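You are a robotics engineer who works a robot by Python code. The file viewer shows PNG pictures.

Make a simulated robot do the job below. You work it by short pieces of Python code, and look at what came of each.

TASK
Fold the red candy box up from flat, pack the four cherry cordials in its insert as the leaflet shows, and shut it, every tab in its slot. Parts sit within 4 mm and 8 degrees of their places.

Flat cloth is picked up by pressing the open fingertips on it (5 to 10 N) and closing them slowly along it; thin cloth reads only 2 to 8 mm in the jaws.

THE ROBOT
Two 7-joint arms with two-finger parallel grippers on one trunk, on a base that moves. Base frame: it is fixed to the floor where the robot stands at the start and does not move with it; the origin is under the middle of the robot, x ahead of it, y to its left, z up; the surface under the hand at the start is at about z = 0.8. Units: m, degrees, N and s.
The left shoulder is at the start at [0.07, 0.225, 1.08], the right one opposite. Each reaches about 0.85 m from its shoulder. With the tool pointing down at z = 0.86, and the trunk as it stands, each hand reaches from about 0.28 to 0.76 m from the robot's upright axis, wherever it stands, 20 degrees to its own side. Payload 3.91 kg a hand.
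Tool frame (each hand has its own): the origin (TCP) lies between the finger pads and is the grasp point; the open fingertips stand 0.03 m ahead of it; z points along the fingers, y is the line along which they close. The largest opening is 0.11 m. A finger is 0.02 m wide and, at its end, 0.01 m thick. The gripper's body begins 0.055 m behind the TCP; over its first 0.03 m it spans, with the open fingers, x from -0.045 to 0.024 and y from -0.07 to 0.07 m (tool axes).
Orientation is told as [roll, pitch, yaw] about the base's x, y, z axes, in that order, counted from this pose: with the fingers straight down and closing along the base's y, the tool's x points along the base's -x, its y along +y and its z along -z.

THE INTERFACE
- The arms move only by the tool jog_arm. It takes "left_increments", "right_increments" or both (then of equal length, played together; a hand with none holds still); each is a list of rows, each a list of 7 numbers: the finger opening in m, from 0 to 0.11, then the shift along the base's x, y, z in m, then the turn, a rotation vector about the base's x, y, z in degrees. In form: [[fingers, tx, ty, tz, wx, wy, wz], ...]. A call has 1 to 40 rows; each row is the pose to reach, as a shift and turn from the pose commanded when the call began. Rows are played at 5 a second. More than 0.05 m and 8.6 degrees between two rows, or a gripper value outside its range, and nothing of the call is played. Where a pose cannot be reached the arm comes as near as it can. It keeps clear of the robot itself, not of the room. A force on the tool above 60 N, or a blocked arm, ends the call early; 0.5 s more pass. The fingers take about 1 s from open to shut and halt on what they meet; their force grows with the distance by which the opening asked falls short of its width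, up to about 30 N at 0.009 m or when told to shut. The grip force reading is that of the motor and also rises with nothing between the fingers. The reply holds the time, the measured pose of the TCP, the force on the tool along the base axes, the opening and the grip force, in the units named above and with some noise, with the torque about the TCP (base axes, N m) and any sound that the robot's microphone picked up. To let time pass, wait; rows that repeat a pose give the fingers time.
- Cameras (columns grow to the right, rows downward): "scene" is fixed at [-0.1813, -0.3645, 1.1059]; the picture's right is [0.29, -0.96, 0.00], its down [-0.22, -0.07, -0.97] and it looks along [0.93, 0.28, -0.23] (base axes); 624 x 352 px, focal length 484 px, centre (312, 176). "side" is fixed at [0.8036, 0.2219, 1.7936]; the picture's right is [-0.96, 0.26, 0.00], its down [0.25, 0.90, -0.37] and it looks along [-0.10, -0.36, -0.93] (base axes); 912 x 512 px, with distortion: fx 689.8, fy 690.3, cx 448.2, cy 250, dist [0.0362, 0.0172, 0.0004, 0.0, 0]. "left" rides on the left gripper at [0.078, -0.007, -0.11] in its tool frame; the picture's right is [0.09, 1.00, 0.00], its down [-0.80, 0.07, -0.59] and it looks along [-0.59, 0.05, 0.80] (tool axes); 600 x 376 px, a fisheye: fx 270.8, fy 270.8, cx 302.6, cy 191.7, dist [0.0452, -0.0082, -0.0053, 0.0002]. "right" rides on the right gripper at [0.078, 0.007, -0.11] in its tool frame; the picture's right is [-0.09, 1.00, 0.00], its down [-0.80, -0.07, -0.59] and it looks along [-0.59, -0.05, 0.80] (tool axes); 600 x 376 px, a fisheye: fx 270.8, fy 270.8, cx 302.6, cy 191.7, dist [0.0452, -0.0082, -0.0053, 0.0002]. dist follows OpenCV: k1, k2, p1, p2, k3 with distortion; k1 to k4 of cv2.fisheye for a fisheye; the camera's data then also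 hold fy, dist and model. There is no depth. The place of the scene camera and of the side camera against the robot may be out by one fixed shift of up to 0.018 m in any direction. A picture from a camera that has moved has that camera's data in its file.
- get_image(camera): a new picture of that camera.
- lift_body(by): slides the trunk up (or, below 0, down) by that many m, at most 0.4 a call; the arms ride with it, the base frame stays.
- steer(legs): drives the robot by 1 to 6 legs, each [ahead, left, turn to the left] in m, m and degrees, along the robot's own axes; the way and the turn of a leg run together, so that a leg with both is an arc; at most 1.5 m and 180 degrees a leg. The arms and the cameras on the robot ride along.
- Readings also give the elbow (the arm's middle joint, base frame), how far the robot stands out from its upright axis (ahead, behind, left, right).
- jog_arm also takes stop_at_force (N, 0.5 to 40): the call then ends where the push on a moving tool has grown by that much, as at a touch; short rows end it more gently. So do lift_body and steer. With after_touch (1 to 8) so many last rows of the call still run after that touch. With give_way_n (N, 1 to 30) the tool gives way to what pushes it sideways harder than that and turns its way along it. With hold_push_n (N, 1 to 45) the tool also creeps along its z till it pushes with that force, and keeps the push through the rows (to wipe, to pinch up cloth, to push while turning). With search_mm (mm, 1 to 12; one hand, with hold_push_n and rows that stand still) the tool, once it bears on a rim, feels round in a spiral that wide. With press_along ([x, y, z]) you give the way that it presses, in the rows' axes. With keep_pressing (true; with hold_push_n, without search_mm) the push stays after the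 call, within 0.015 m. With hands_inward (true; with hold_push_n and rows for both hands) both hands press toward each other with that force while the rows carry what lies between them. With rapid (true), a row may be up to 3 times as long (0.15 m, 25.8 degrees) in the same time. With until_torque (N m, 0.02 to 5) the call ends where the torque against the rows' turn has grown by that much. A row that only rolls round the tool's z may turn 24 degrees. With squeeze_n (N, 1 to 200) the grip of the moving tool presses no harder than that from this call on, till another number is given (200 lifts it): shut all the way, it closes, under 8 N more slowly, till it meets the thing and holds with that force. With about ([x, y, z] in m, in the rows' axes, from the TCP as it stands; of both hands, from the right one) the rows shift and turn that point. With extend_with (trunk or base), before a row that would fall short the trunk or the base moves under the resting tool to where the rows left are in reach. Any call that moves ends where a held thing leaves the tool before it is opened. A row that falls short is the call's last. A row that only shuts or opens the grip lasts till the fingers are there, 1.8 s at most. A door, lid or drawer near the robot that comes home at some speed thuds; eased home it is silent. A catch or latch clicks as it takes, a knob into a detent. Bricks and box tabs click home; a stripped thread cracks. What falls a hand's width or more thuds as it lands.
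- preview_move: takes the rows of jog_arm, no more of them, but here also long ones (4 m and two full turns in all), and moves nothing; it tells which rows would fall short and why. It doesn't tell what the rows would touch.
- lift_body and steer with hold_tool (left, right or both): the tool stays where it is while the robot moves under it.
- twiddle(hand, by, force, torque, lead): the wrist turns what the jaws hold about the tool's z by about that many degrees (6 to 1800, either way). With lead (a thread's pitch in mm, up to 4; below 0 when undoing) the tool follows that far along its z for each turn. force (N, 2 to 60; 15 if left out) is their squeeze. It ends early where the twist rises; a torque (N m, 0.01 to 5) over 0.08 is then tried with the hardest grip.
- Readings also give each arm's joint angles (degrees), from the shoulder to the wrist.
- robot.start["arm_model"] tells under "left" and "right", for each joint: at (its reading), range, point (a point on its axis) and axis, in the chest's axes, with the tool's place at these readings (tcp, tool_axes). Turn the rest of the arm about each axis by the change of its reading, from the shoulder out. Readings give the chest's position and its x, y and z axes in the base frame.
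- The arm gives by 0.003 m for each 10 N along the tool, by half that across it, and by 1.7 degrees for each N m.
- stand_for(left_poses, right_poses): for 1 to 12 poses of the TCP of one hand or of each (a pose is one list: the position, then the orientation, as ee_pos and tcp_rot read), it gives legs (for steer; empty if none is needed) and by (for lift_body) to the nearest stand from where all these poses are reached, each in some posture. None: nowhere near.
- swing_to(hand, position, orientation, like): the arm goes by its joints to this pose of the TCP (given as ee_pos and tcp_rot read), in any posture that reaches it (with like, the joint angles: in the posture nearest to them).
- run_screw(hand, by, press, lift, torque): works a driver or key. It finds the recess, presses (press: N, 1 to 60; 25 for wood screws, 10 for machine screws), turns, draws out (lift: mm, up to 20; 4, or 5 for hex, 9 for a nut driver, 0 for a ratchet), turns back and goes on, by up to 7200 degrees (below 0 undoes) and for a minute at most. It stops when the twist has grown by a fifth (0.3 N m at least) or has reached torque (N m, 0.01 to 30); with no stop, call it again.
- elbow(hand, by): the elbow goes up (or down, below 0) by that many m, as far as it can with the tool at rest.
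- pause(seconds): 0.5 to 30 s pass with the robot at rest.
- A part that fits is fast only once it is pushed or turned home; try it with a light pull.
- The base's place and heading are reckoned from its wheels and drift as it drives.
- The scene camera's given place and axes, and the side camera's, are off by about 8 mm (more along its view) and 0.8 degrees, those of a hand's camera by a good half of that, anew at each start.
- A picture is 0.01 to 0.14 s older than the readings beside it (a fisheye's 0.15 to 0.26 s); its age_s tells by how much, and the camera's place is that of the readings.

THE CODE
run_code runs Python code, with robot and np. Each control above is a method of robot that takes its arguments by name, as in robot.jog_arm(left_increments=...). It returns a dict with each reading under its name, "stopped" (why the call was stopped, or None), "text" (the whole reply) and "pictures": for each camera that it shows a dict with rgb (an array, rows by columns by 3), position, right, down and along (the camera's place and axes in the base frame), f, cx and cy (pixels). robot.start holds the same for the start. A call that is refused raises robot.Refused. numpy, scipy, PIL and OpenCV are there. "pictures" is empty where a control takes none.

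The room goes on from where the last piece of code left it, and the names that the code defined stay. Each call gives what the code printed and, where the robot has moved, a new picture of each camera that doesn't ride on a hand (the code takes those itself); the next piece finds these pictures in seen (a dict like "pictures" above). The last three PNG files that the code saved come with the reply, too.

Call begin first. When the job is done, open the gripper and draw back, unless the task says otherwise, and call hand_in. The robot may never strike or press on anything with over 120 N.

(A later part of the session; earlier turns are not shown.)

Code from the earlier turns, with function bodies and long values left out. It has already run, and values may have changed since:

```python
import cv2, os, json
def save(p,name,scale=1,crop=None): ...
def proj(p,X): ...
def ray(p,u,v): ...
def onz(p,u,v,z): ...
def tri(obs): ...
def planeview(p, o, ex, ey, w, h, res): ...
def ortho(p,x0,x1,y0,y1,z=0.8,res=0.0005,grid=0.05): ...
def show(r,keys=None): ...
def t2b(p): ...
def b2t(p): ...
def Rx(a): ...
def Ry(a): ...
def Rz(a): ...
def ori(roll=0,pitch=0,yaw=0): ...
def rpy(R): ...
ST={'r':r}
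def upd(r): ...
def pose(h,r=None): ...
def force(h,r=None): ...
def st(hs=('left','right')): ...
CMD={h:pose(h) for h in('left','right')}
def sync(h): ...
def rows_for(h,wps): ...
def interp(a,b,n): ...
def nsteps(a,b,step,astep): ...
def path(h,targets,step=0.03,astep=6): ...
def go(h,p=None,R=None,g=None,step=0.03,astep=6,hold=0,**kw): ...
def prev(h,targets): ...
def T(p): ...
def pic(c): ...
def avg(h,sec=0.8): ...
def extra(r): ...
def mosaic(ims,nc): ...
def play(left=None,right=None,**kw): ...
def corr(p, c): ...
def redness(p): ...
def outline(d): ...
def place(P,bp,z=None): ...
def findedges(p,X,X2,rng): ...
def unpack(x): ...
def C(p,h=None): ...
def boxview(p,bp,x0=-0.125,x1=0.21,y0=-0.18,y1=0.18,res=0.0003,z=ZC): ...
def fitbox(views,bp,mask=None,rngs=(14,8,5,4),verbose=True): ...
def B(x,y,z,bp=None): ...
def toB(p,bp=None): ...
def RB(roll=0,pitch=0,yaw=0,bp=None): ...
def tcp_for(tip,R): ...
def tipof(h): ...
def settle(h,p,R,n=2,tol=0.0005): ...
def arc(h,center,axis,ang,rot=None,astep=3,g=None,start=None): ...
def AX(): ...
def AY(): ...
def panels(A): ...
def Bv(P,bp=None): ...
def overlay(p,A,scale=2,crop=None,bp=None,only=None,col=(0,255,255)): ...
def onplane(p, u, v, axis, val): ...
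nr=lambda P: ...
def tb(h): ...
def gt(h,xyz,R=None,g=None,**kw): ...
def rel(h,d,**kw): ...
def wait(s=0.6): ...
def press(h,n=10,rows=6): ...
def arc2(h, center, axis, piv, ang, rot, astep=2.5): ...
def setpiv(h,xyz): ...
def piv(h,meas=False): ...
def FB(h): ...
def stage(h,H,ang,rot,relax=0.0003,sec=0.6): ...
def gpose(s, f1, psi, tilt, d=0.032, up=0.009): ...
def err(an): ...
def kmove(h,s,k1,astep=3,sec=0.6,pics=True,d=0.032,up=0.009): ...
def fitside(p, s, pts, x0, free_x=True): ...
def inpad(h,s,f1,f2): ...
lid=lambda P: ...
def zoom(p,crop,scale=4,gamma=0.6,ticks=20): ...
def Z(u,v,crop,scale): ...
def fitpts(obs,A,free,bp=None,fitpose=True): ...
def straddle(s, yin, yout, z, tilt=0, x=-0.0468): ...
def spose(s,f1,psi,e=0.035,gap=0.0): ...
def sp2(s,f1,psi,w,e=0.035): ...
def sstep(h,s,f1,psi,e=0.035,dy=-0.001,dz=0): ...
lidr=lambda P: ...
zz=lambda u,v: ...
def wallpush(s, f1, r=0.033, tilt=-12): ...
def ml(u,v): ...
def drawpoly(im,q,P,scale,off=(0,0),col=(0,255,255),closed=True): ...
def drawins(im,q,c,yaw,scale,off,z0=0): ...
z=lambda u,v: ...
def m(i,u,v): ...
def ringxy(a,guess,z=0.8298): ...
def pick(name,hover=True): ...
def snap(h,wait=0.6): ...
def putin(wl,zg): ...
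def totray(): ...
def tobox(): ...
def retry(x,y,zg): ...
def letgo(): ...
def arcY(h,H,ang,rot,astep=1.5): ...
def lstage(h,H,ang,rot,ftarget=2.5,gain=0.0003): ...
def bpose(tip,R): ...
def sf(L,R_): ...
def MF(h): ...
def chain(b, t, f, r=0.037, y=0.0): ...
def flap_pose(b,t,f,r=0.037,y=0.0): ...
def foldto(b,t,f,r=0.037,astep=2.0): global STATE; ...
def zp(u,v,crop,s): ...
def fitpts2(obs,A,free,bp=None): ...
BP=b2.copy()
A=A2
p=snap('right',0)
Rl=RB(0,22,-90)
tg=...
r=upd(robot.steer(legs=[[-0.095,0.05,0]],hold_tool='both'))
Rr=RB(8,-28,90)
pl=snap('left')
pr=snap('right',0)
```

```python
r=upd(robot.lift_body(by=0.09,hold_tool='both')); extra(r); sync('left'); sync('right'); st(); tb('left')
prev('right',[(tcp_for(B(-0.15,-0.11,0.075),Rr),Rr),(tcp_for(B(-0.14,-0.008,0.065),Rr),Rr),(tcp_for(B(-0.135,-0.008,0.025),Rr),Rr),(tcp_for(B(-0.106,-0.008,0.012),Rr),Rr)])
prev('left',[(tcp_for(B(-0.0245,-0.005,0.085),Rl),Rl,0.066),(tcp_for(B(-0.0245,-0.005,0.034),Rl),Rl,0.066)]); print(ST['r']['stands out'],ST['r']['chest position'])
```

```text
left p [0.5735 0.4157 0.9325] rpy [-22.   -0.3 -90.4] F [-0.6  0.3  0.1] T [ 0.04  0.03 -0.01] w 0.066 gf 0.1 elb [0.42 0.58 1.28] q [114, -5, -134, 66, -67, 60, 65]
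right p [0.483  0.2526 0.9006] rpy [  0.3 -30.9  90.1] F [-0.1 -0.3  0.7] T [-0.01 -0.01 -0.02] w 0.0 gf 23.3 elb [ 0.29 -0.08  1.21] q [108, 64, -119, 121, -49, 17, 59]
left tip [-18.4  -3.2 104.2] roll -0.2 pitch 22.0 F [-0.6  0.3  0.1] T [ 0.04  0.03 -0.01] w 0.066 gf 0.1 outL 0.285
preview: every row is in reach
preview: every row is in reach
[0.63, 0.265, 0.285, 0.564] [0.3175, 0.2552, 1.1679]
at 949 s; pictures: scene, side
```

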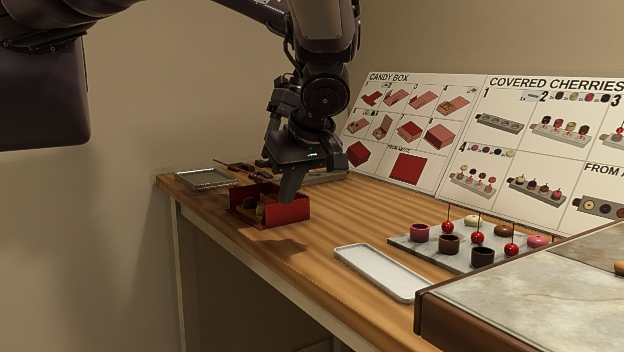

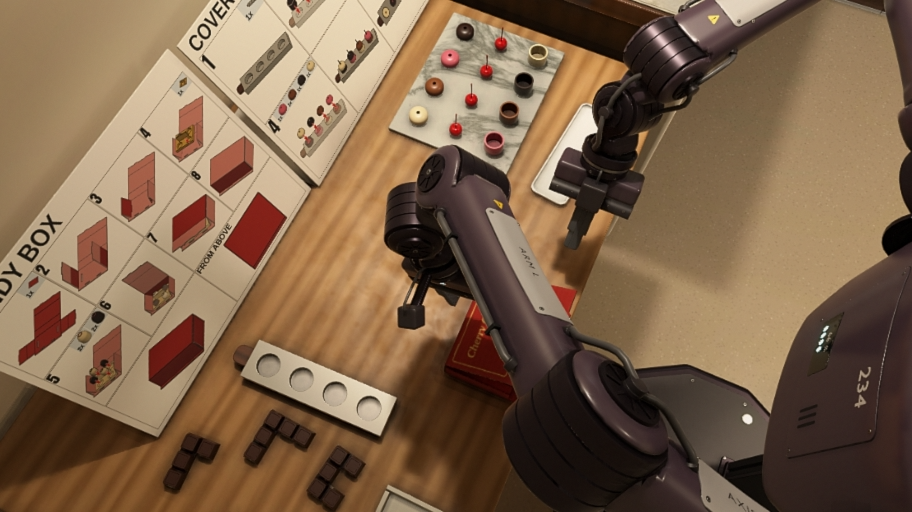

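```python
r=play(right=path('right',[(tcp_for(B(-0.15,-0.125,0.075),Rr),Rr),(tcp_for(B(-0.155,-0.115,0.02),Rr),Rr)],step=0.02)); tb('right')
pr=snap('right'); save(overlay(pr,A,2),'a.png'); save(zoom(pr,(150,60,400,260),5,0.5),'b.png'); save(zoom(pic('scene'),(200,140,340,235),7,0.55),'c.png')
```

```text
>> right hand out of reach, approached as far as the arm can: row 7 (row 7: joint 4, 5 at its end (1 is at the shoulder); short by 0.008 m and 4.0 degrees)
right tip [-144.5 -127.5   75. ] roll 11.2 pitch -25.2 F [-0.3  0.3  0.4] T [-0.03 -0.04  0.02] w 0.0 gf 23.4 outL 0.285
at 952 s; pictures: scene, side, a.png, b.png, c.png
```

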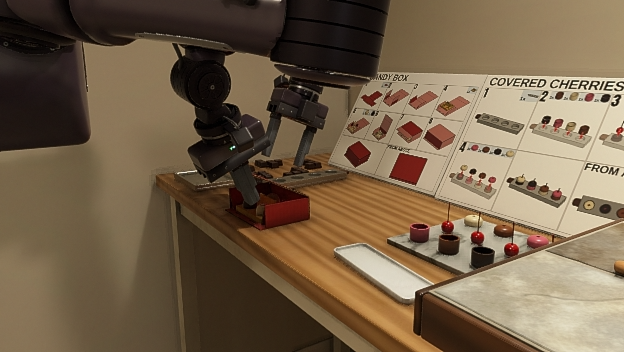

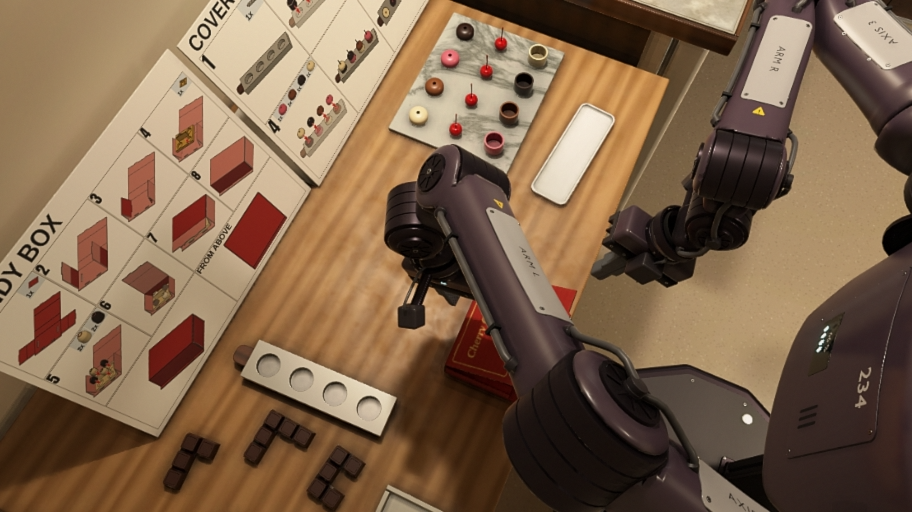

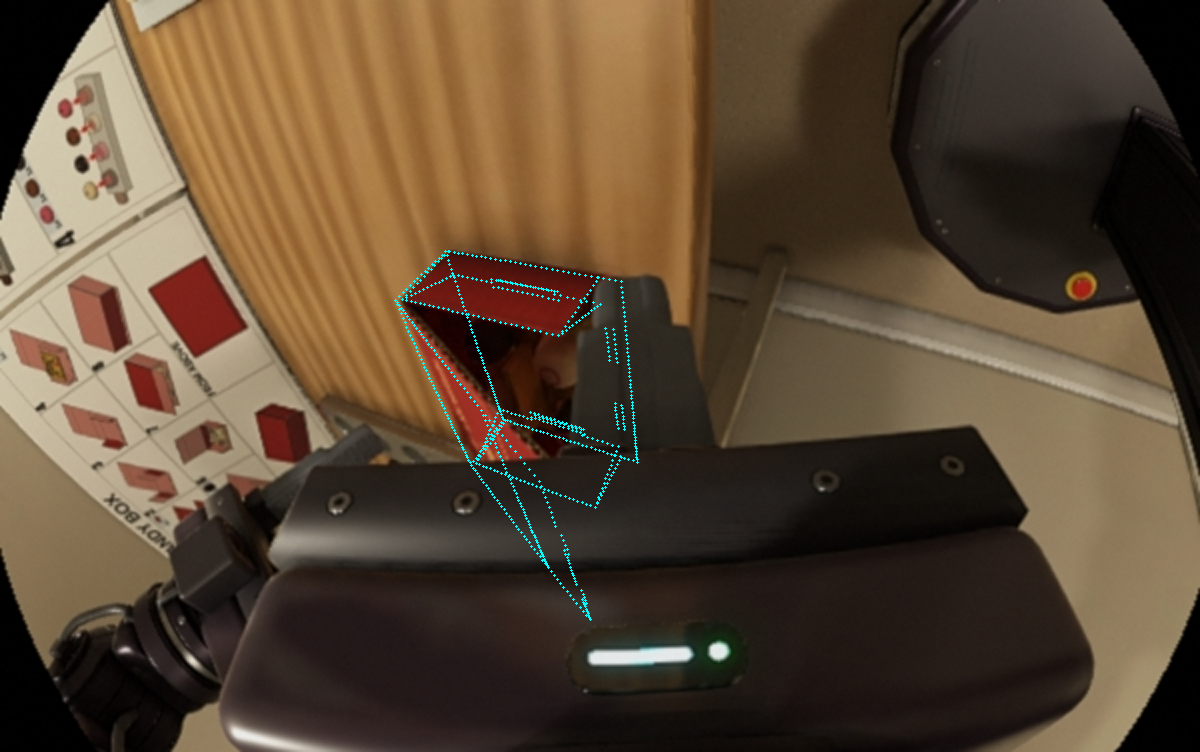

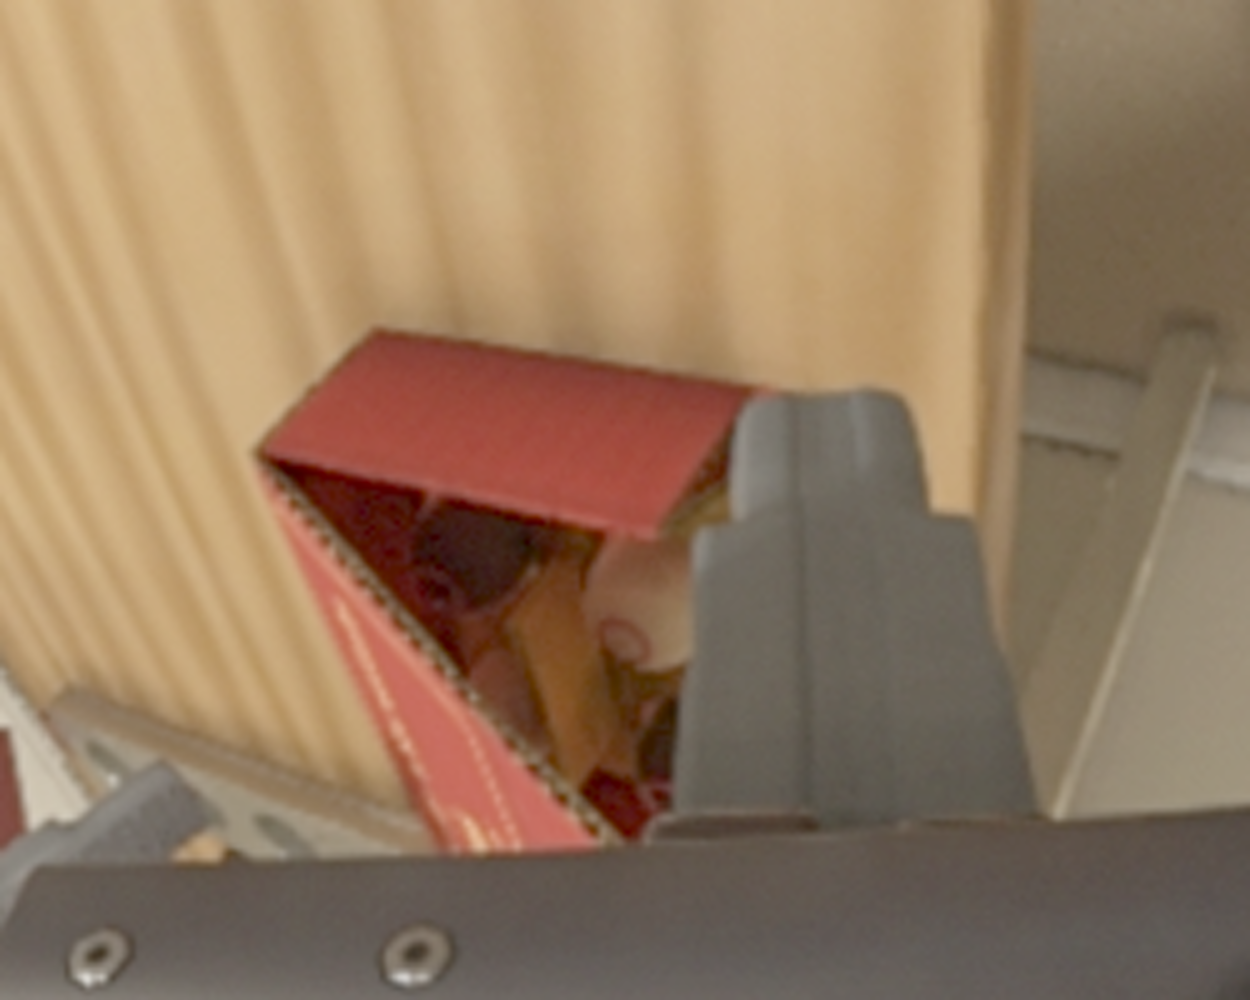

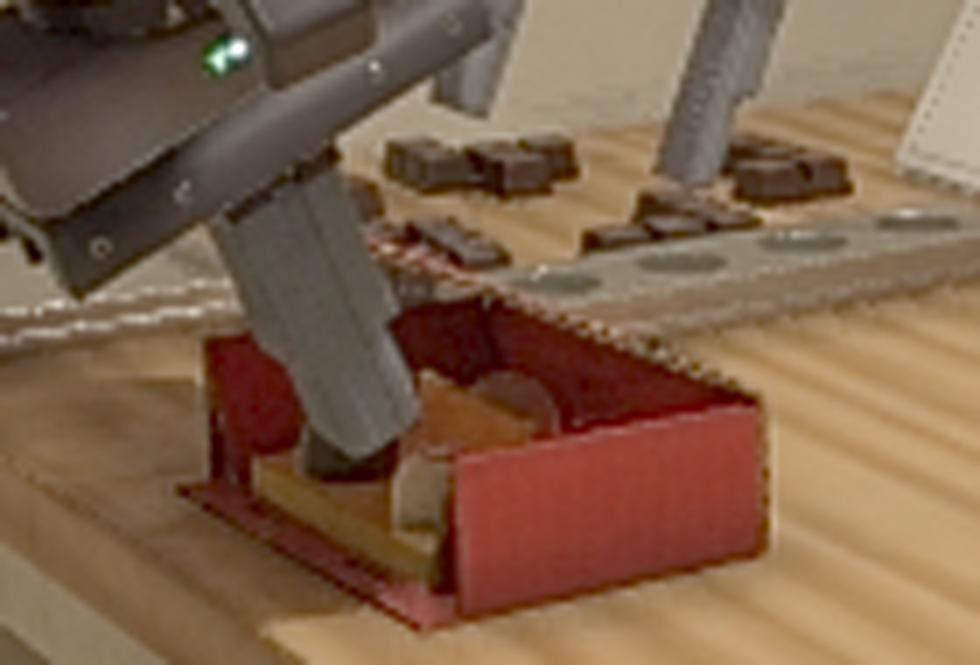

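```python
Rv=RB(14,-22,90)
r=gt('right',(-0.135,-0.125,0.028),Rv,0.07,step=0.015,hold=3); tb('right')
pr=snap('right'); save(overlay(pr,A,3,(120,60,480,290)),'a.png'); save(zoom(pr,(200,90,400,250),6,0.45),'b.png')
```

```text
right tip [-136.4 -123.4   28.7] roll 15.0 pitch -22.0 F [-1.   0.2  0.3] T [0.   0.03 0.02] w 0.0703 gf 0.0 outL 0.285
at 954 s; pictures: scene, side, a.png, b.png
```

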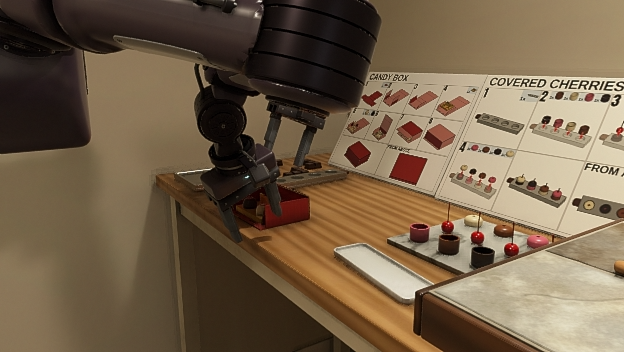

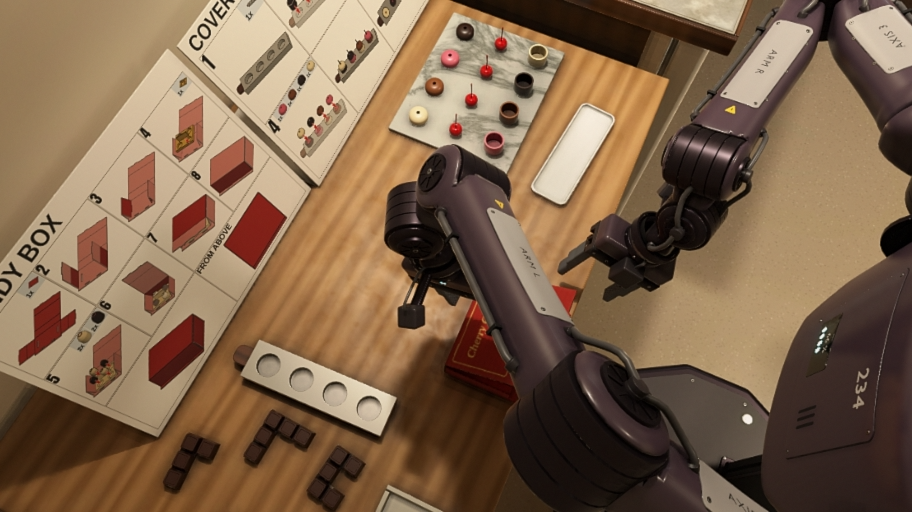

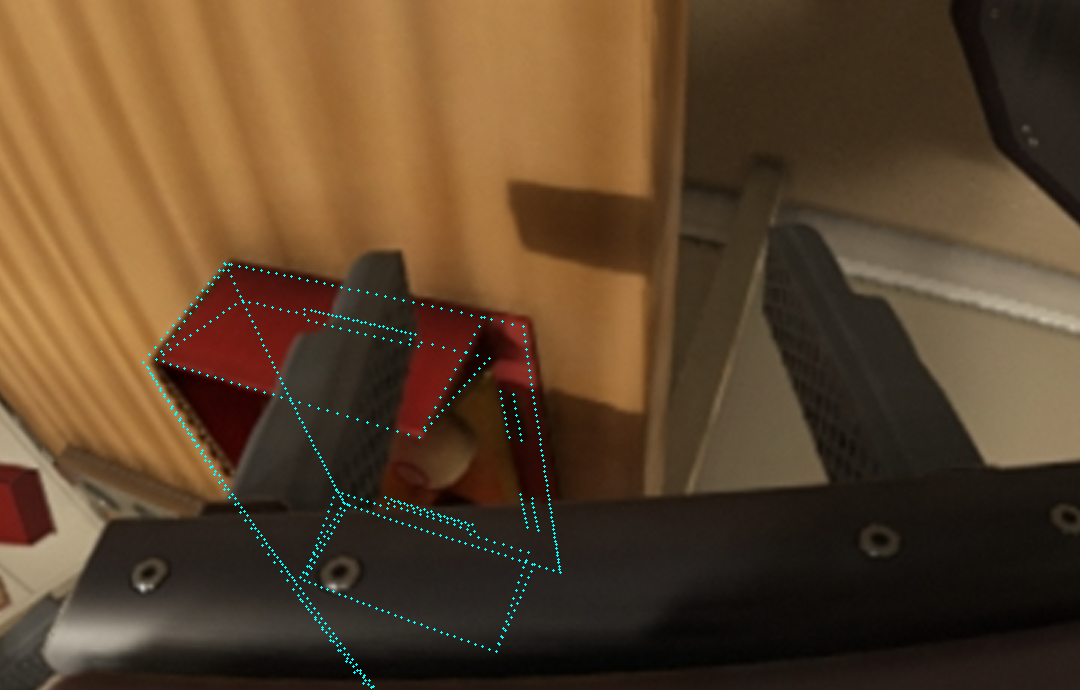

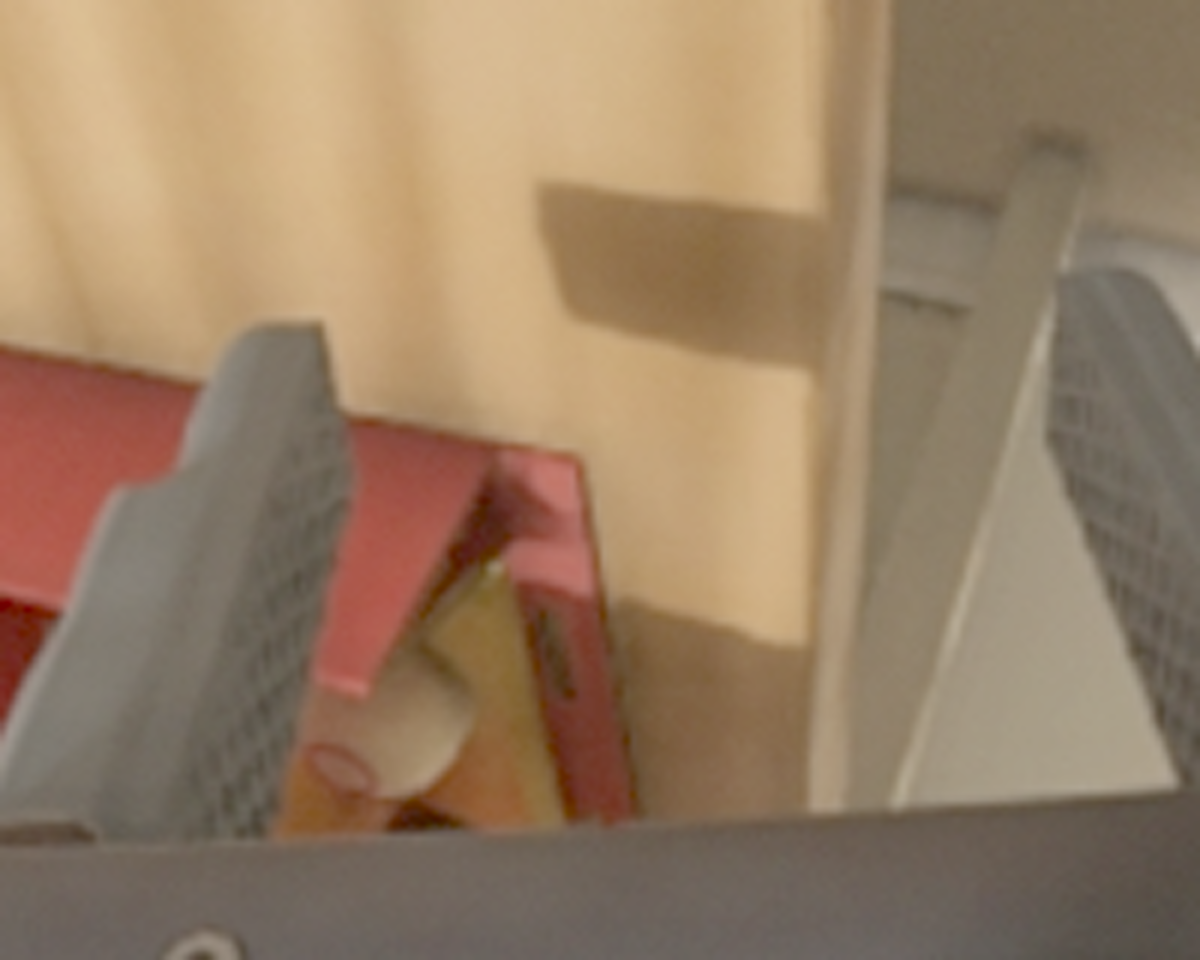

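```python
BP[0]-=0.0007; BP[1]-=0.0008
r=gt('left',(-0.0235,-0.005,0.082),Rl,step=0.01); settle('left',*CMD['left'])
r=gt('left',(-0.0235,-0.005,0.046),step=0.004); wait(0.7); tb('left'); print(np.round(MF('left'),1))
ims=[zoom(snap('right',0),(130,100,370,250),2.5,0.6)]
pl=snap('left',0); A.update(b=90,t=80); save(overlay(pl,A,2),'b.png')
save(mosaic(ims,1),'a.png')
```

```text
left tip [-24.3  -4.   45.1] roll -0.1 pitch 22.1 F [ 0.3 -1.2 -0.7] T [ 0.    0.01 -0.01] w 0.0659 gf 0.0 outL 0.285
[ 0.3 -0.3  0.3]
at 960 s; pictures: scene, side, b.png, a.png
```

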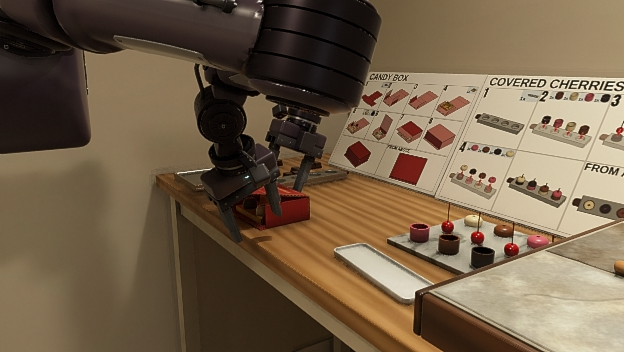

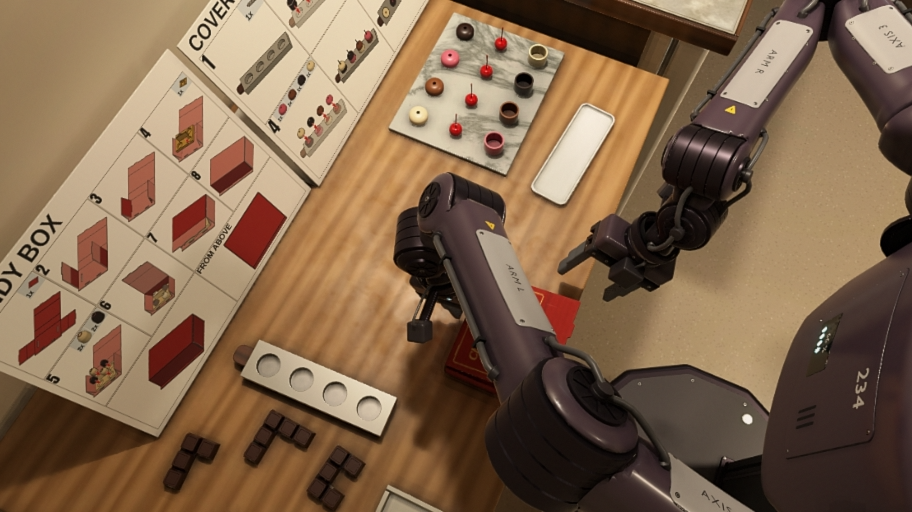

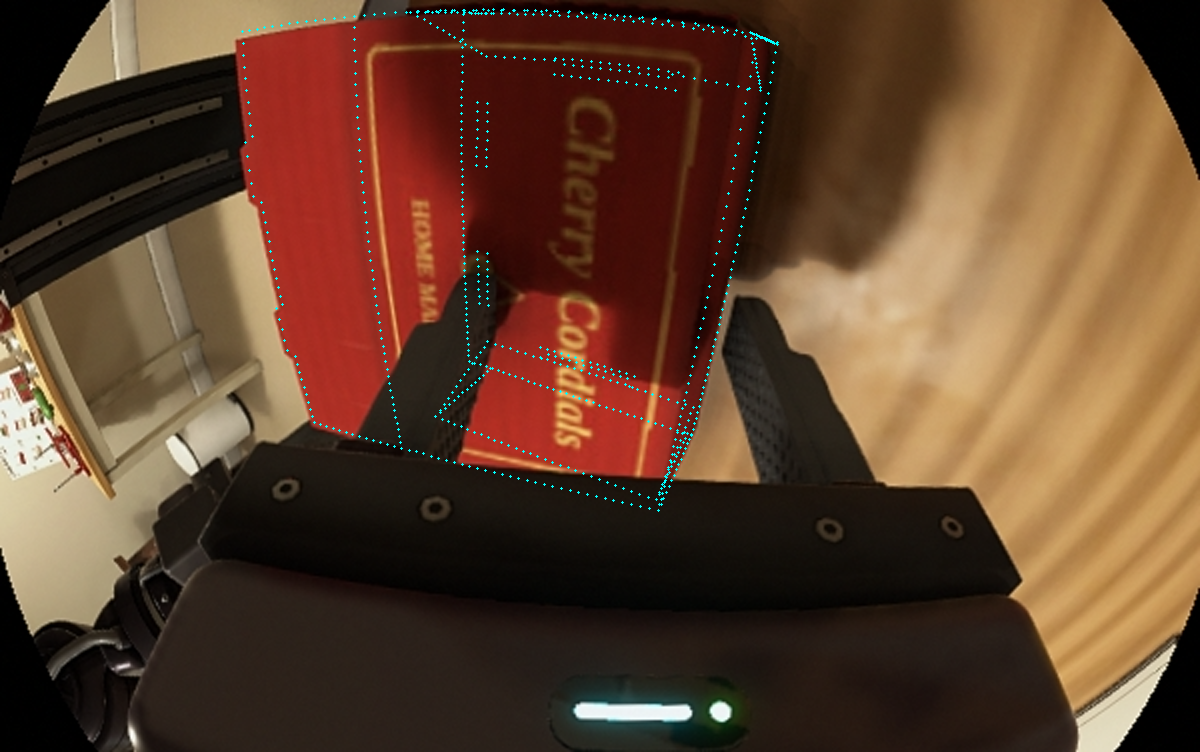

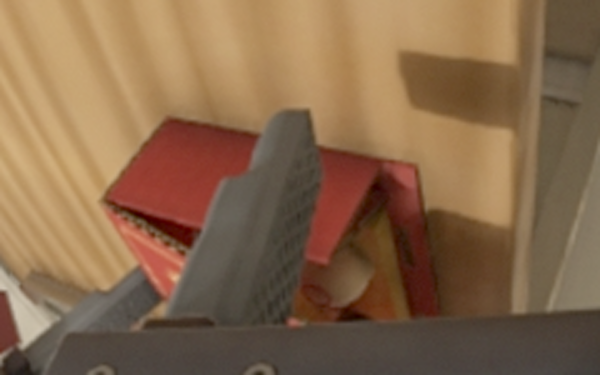

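```python
r=gt('left',(-0.0255,-0.005,0.031),step=0.001,stop_at_force=3); wait(0.7); tb('left'); print(np.round(MF('left'),1))
r=press('left',10,rows=8); wait(0.7); tb('left'); print(np.round(MF('left'),1))
pl=snap('left',0); A.update(b=90,t=90); save(overlay(pl,A,2),'b.png')
pr=snap('right',0); save(overlay(pr,A,3,(120,60,480,290)),'a.png'); save(zoom(pic('scene'),(200,140,340,235),7,0.55),'c.png')
```

```text
STOPPED: stopped in row 15 (left hand): the force on the tool changed by as much as was asked; the commanded pose now l
left tip [-27.1  -4.9  34.1] roll -0.1 pitch 22.1 F [0.2 0.2 0.9] T [ 0.03  0.07 -0.03] w 0.0662 gf 0.3 outL 0.285
[-0.  -0.3  0.8]
left tip [-26.2  -5.8  34.1] roll -0.1 pitch 22.6 F [ 0.5  1.3 10.4] T [ 0.03  0.43 -0.06] w 0.0667 gf 1.6 outL 0.285
[0.4 0.4 9.6]
at 967 s; pictures: scene, side, b.png, a.png, c.png
```

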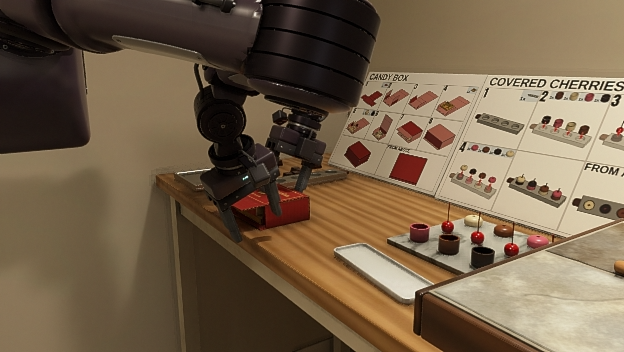

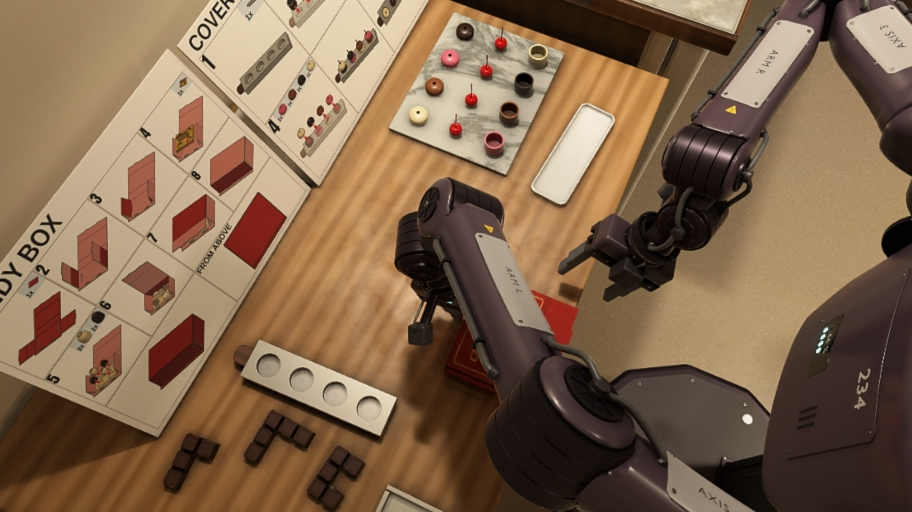

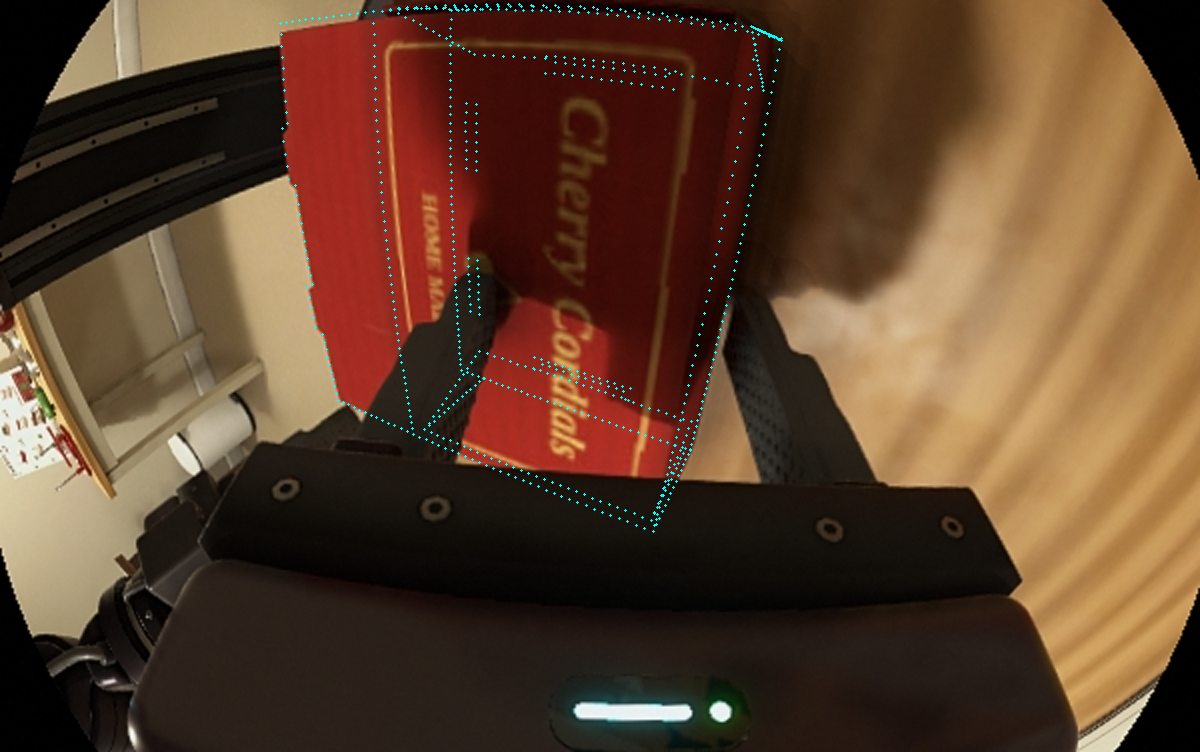

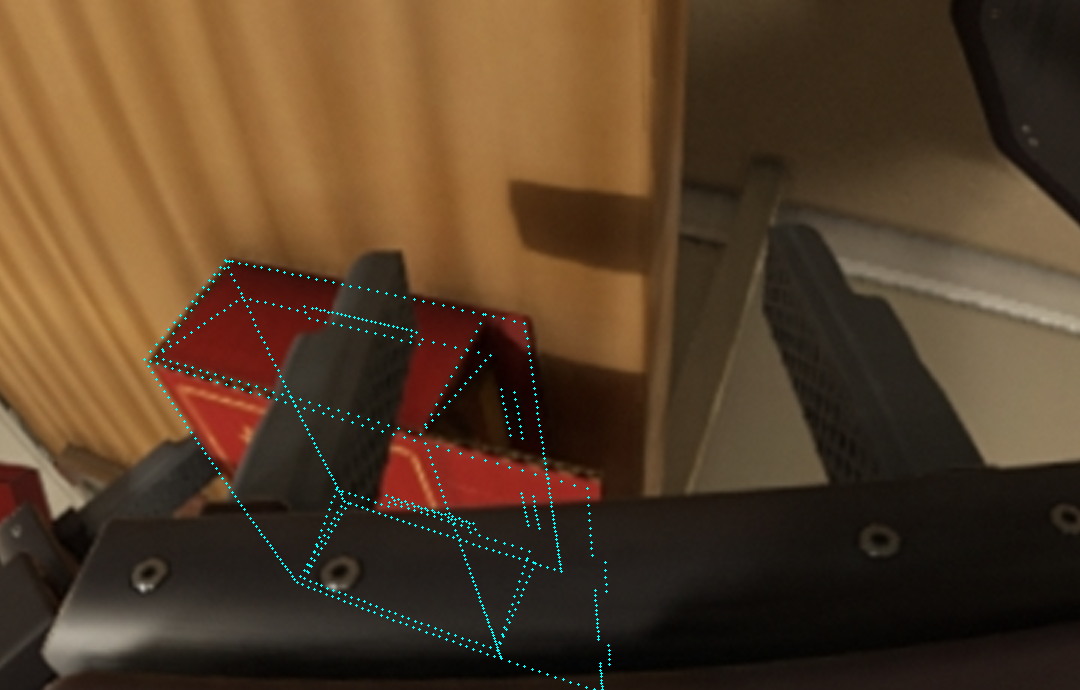

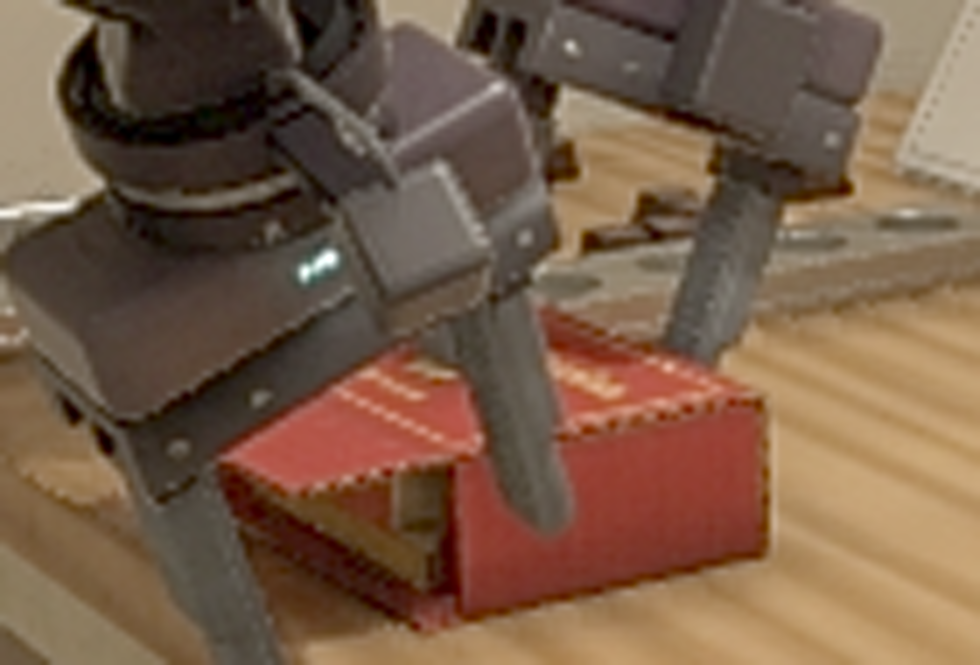

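```python
r=go('right',None,None,0.0,hold=4)
Rr=RB(8,-27,90)
tg=[(tcp_for(B(-0.13,-0.115,0.061),Rv),Rv),(tcp_for(B(-0.132,-0.05,0.061),Rr),Rr),(tcp_for(B(-0.135,-0.007,0.060),Rr),Rr)]
r=prev('right',tg)
if 'every row is in reach' in r['text']:
    r=play(right=path('right',tg,step=0.012)); settle('right',*CMD['right']); tb('right'); tb('left')
pr=snap('right'); save(overlay(pr,A,2),'a.png'); save(zoom(pic('scene'),(170,80,370,240),5,0.6),'c.png'); save(overlay(snap('left',0),A,2),'b.png')
```

```text
preview: every row is in reach
right tip [-134.9   -7.9   59.4] roll 9.0 pitch -27.2 F [ 0.5 -0.3 -0.1] T [-0.02  0.01 -0.02] w 0.0002 gf 23.7 outL 0.286
left tip [-26.4  -5.8  34.1] roll -0.2 pitch 22.7 F [-0.1 -0.5  8.2] T [-0.03  0.35  0.01] w 0.0664 gf 1.5 outL 0.286
at 980 s; pictures: scene, side, a.png, c.png, b.png
```

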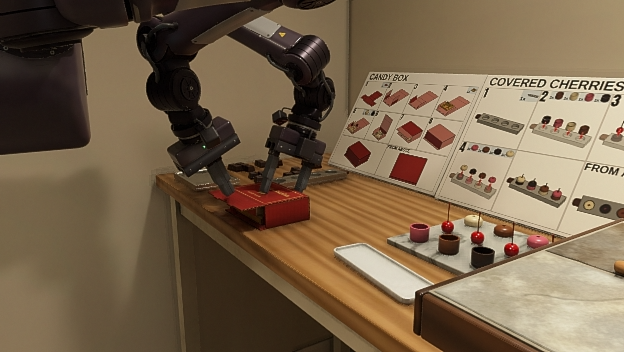

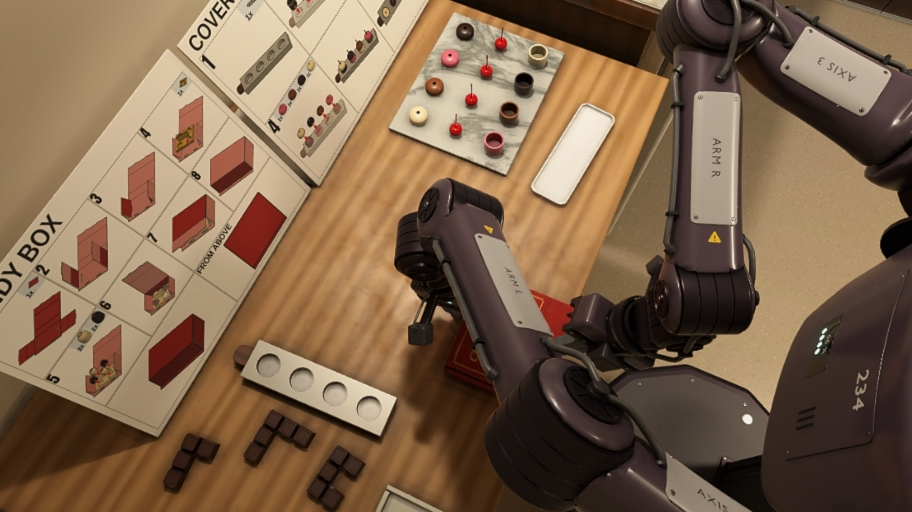

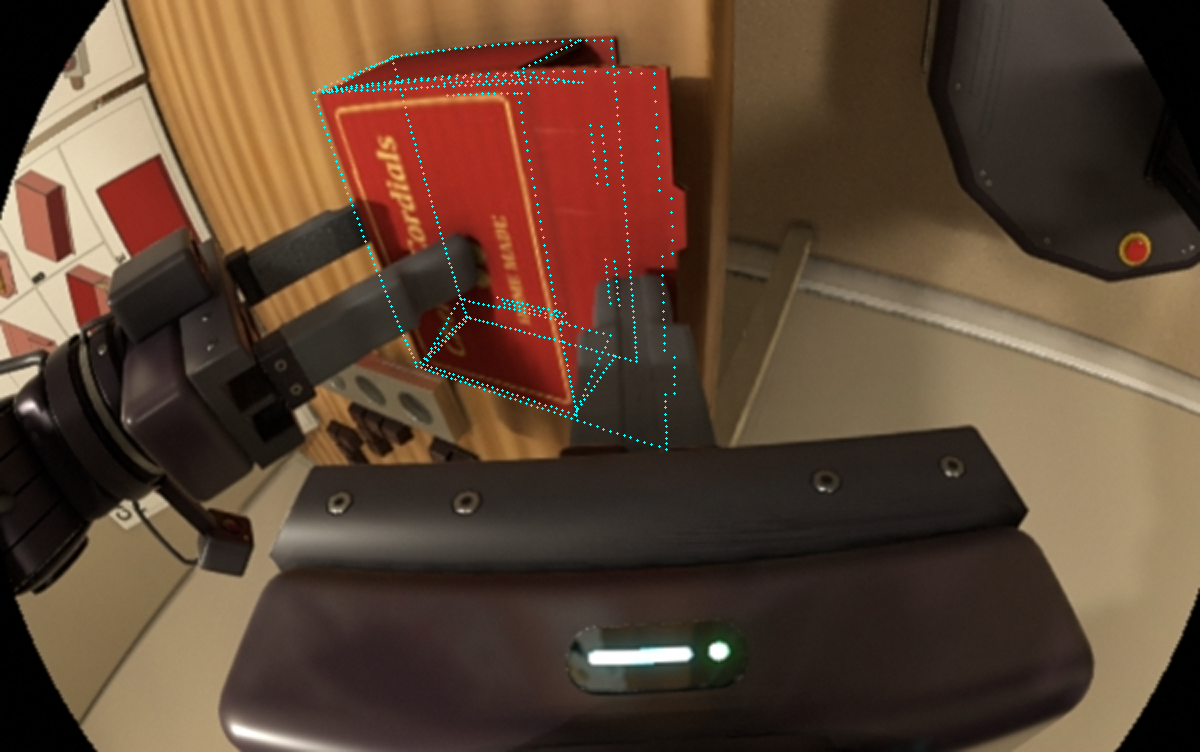

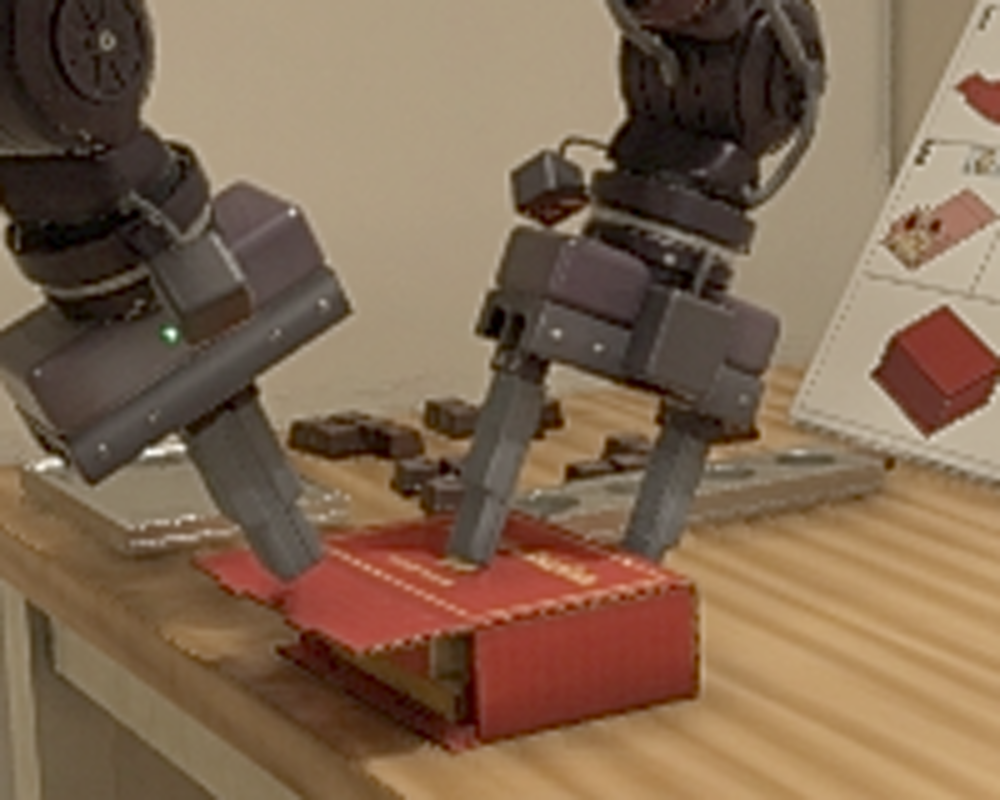

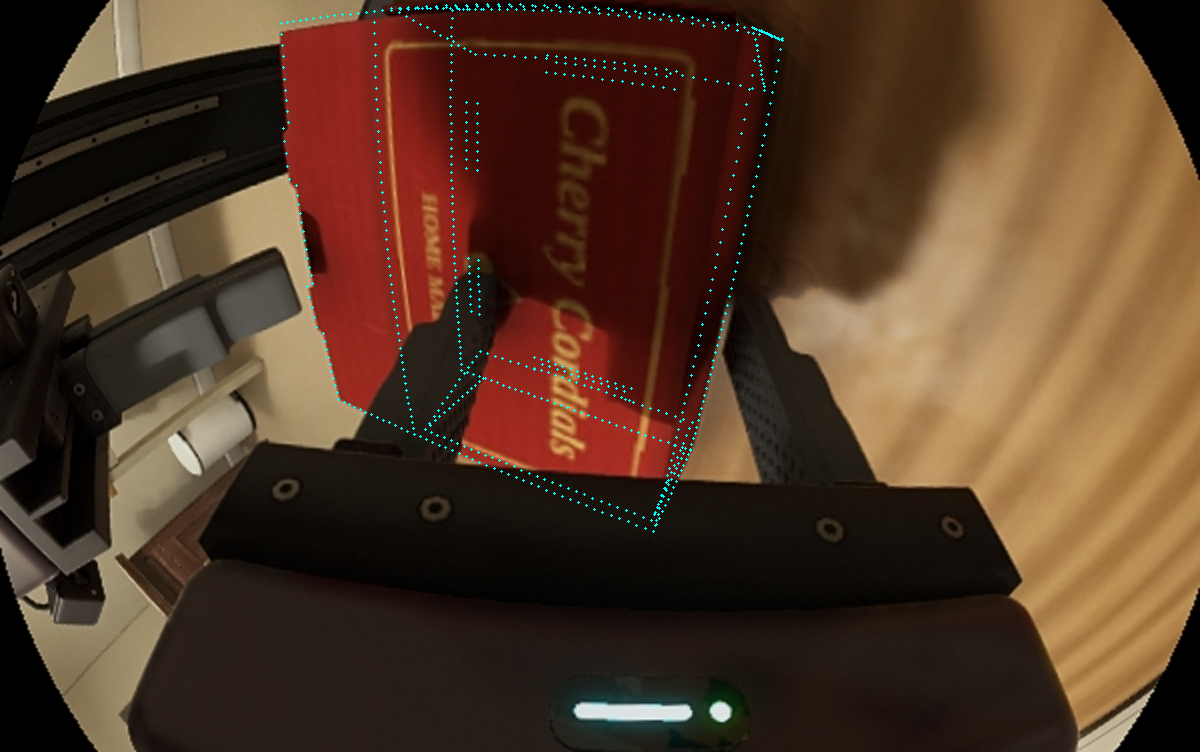

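```python
def fpt(f,H=(-0.098,0.0455),r=0.031,y=-0.007):
    c,s=np.cos(np.radians(f)),np.sin(np.radians(f))
    return (H[0]-r*c-0.001*s-0.0089,y,H[1]-r*s+0.001*c-0.0045)
def farc(f0,f1,d=2.0,**kw):
    n=max(1,int(np.ceil(abs(f1-f0)/d)))
    return [(tcp_for(B(*fpt(f0+(f1-f0)*k/n,**kw)),Rr),Rr,0.0) for k in range(1,n+1)]
def rep():
    tb('right'); print('   R',np.round(MF('right'),1),'L',np.round(MF('left'),1))
ims=[]
r=gt('right',fpt(28),step=0.002); wait(0.7); rep(); ims.append(overlay(snap('right',0),dict(A,f=28),2,(150,0,450,188)))
for f0,f1 in((28,45),(45,60)):
    if r.get('stopped') or r['short'] or np.linalg.norm(MF('right'))>10: break
    r=play(right=farc(f0,f1)); wait(0.7); rep(); ims.append(overlay(snap('right',0),dict(A,f=f1),2,(150,0,450,188)))
ims.append(cv2.resize(zoom(pic('scene'),(190,160,320,241),4,0.6),(600,376)))
save(mosaic(ims,2),'a.png',1.3); tb('left')
```

```text
right tip [-134.8   -8.9   28.5] roll 8.8 pitch -27.3 F [0.2 0.1 4.6] T [-0.07 -0.13 -0.03] w 0.0002 gf 24.1 outL 0.286
   R [ 0.9 -0.4  4.7] L [ 0.6 -0.3 10.6]
right tip [-129.7   -8.2   21.4] roll 8.8 pitch -27.4 F [-0.2  0.9  5.5] T [ 0.   -0.13  0.03] w 0.0002 gf 23.8 outL 0.286
   R [-0.   0.7  5.5] L [ 1.  -1.1 10. ]
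right tip [-123.1   -7.6   16.6] roll 8.9 pitch -27.3 F [-2.1 -0.1  4.8] T [ 0.   -0.08  0.01] w 0.0002 gf 23.3 outL 0.286
   R [-1.8  0.6  4.9] L [ 1.1 -0.6 10. ]
left tip [-26.4  -5.8  34.1] roll -0.3 pitch 22.6 F [ 0.5 -0.1 10.3] T [-0.01  0.43  0.02] w 0.0665 gf 1.8 outL 0.286
at 989 s; pictures: scene, side, a.png
```

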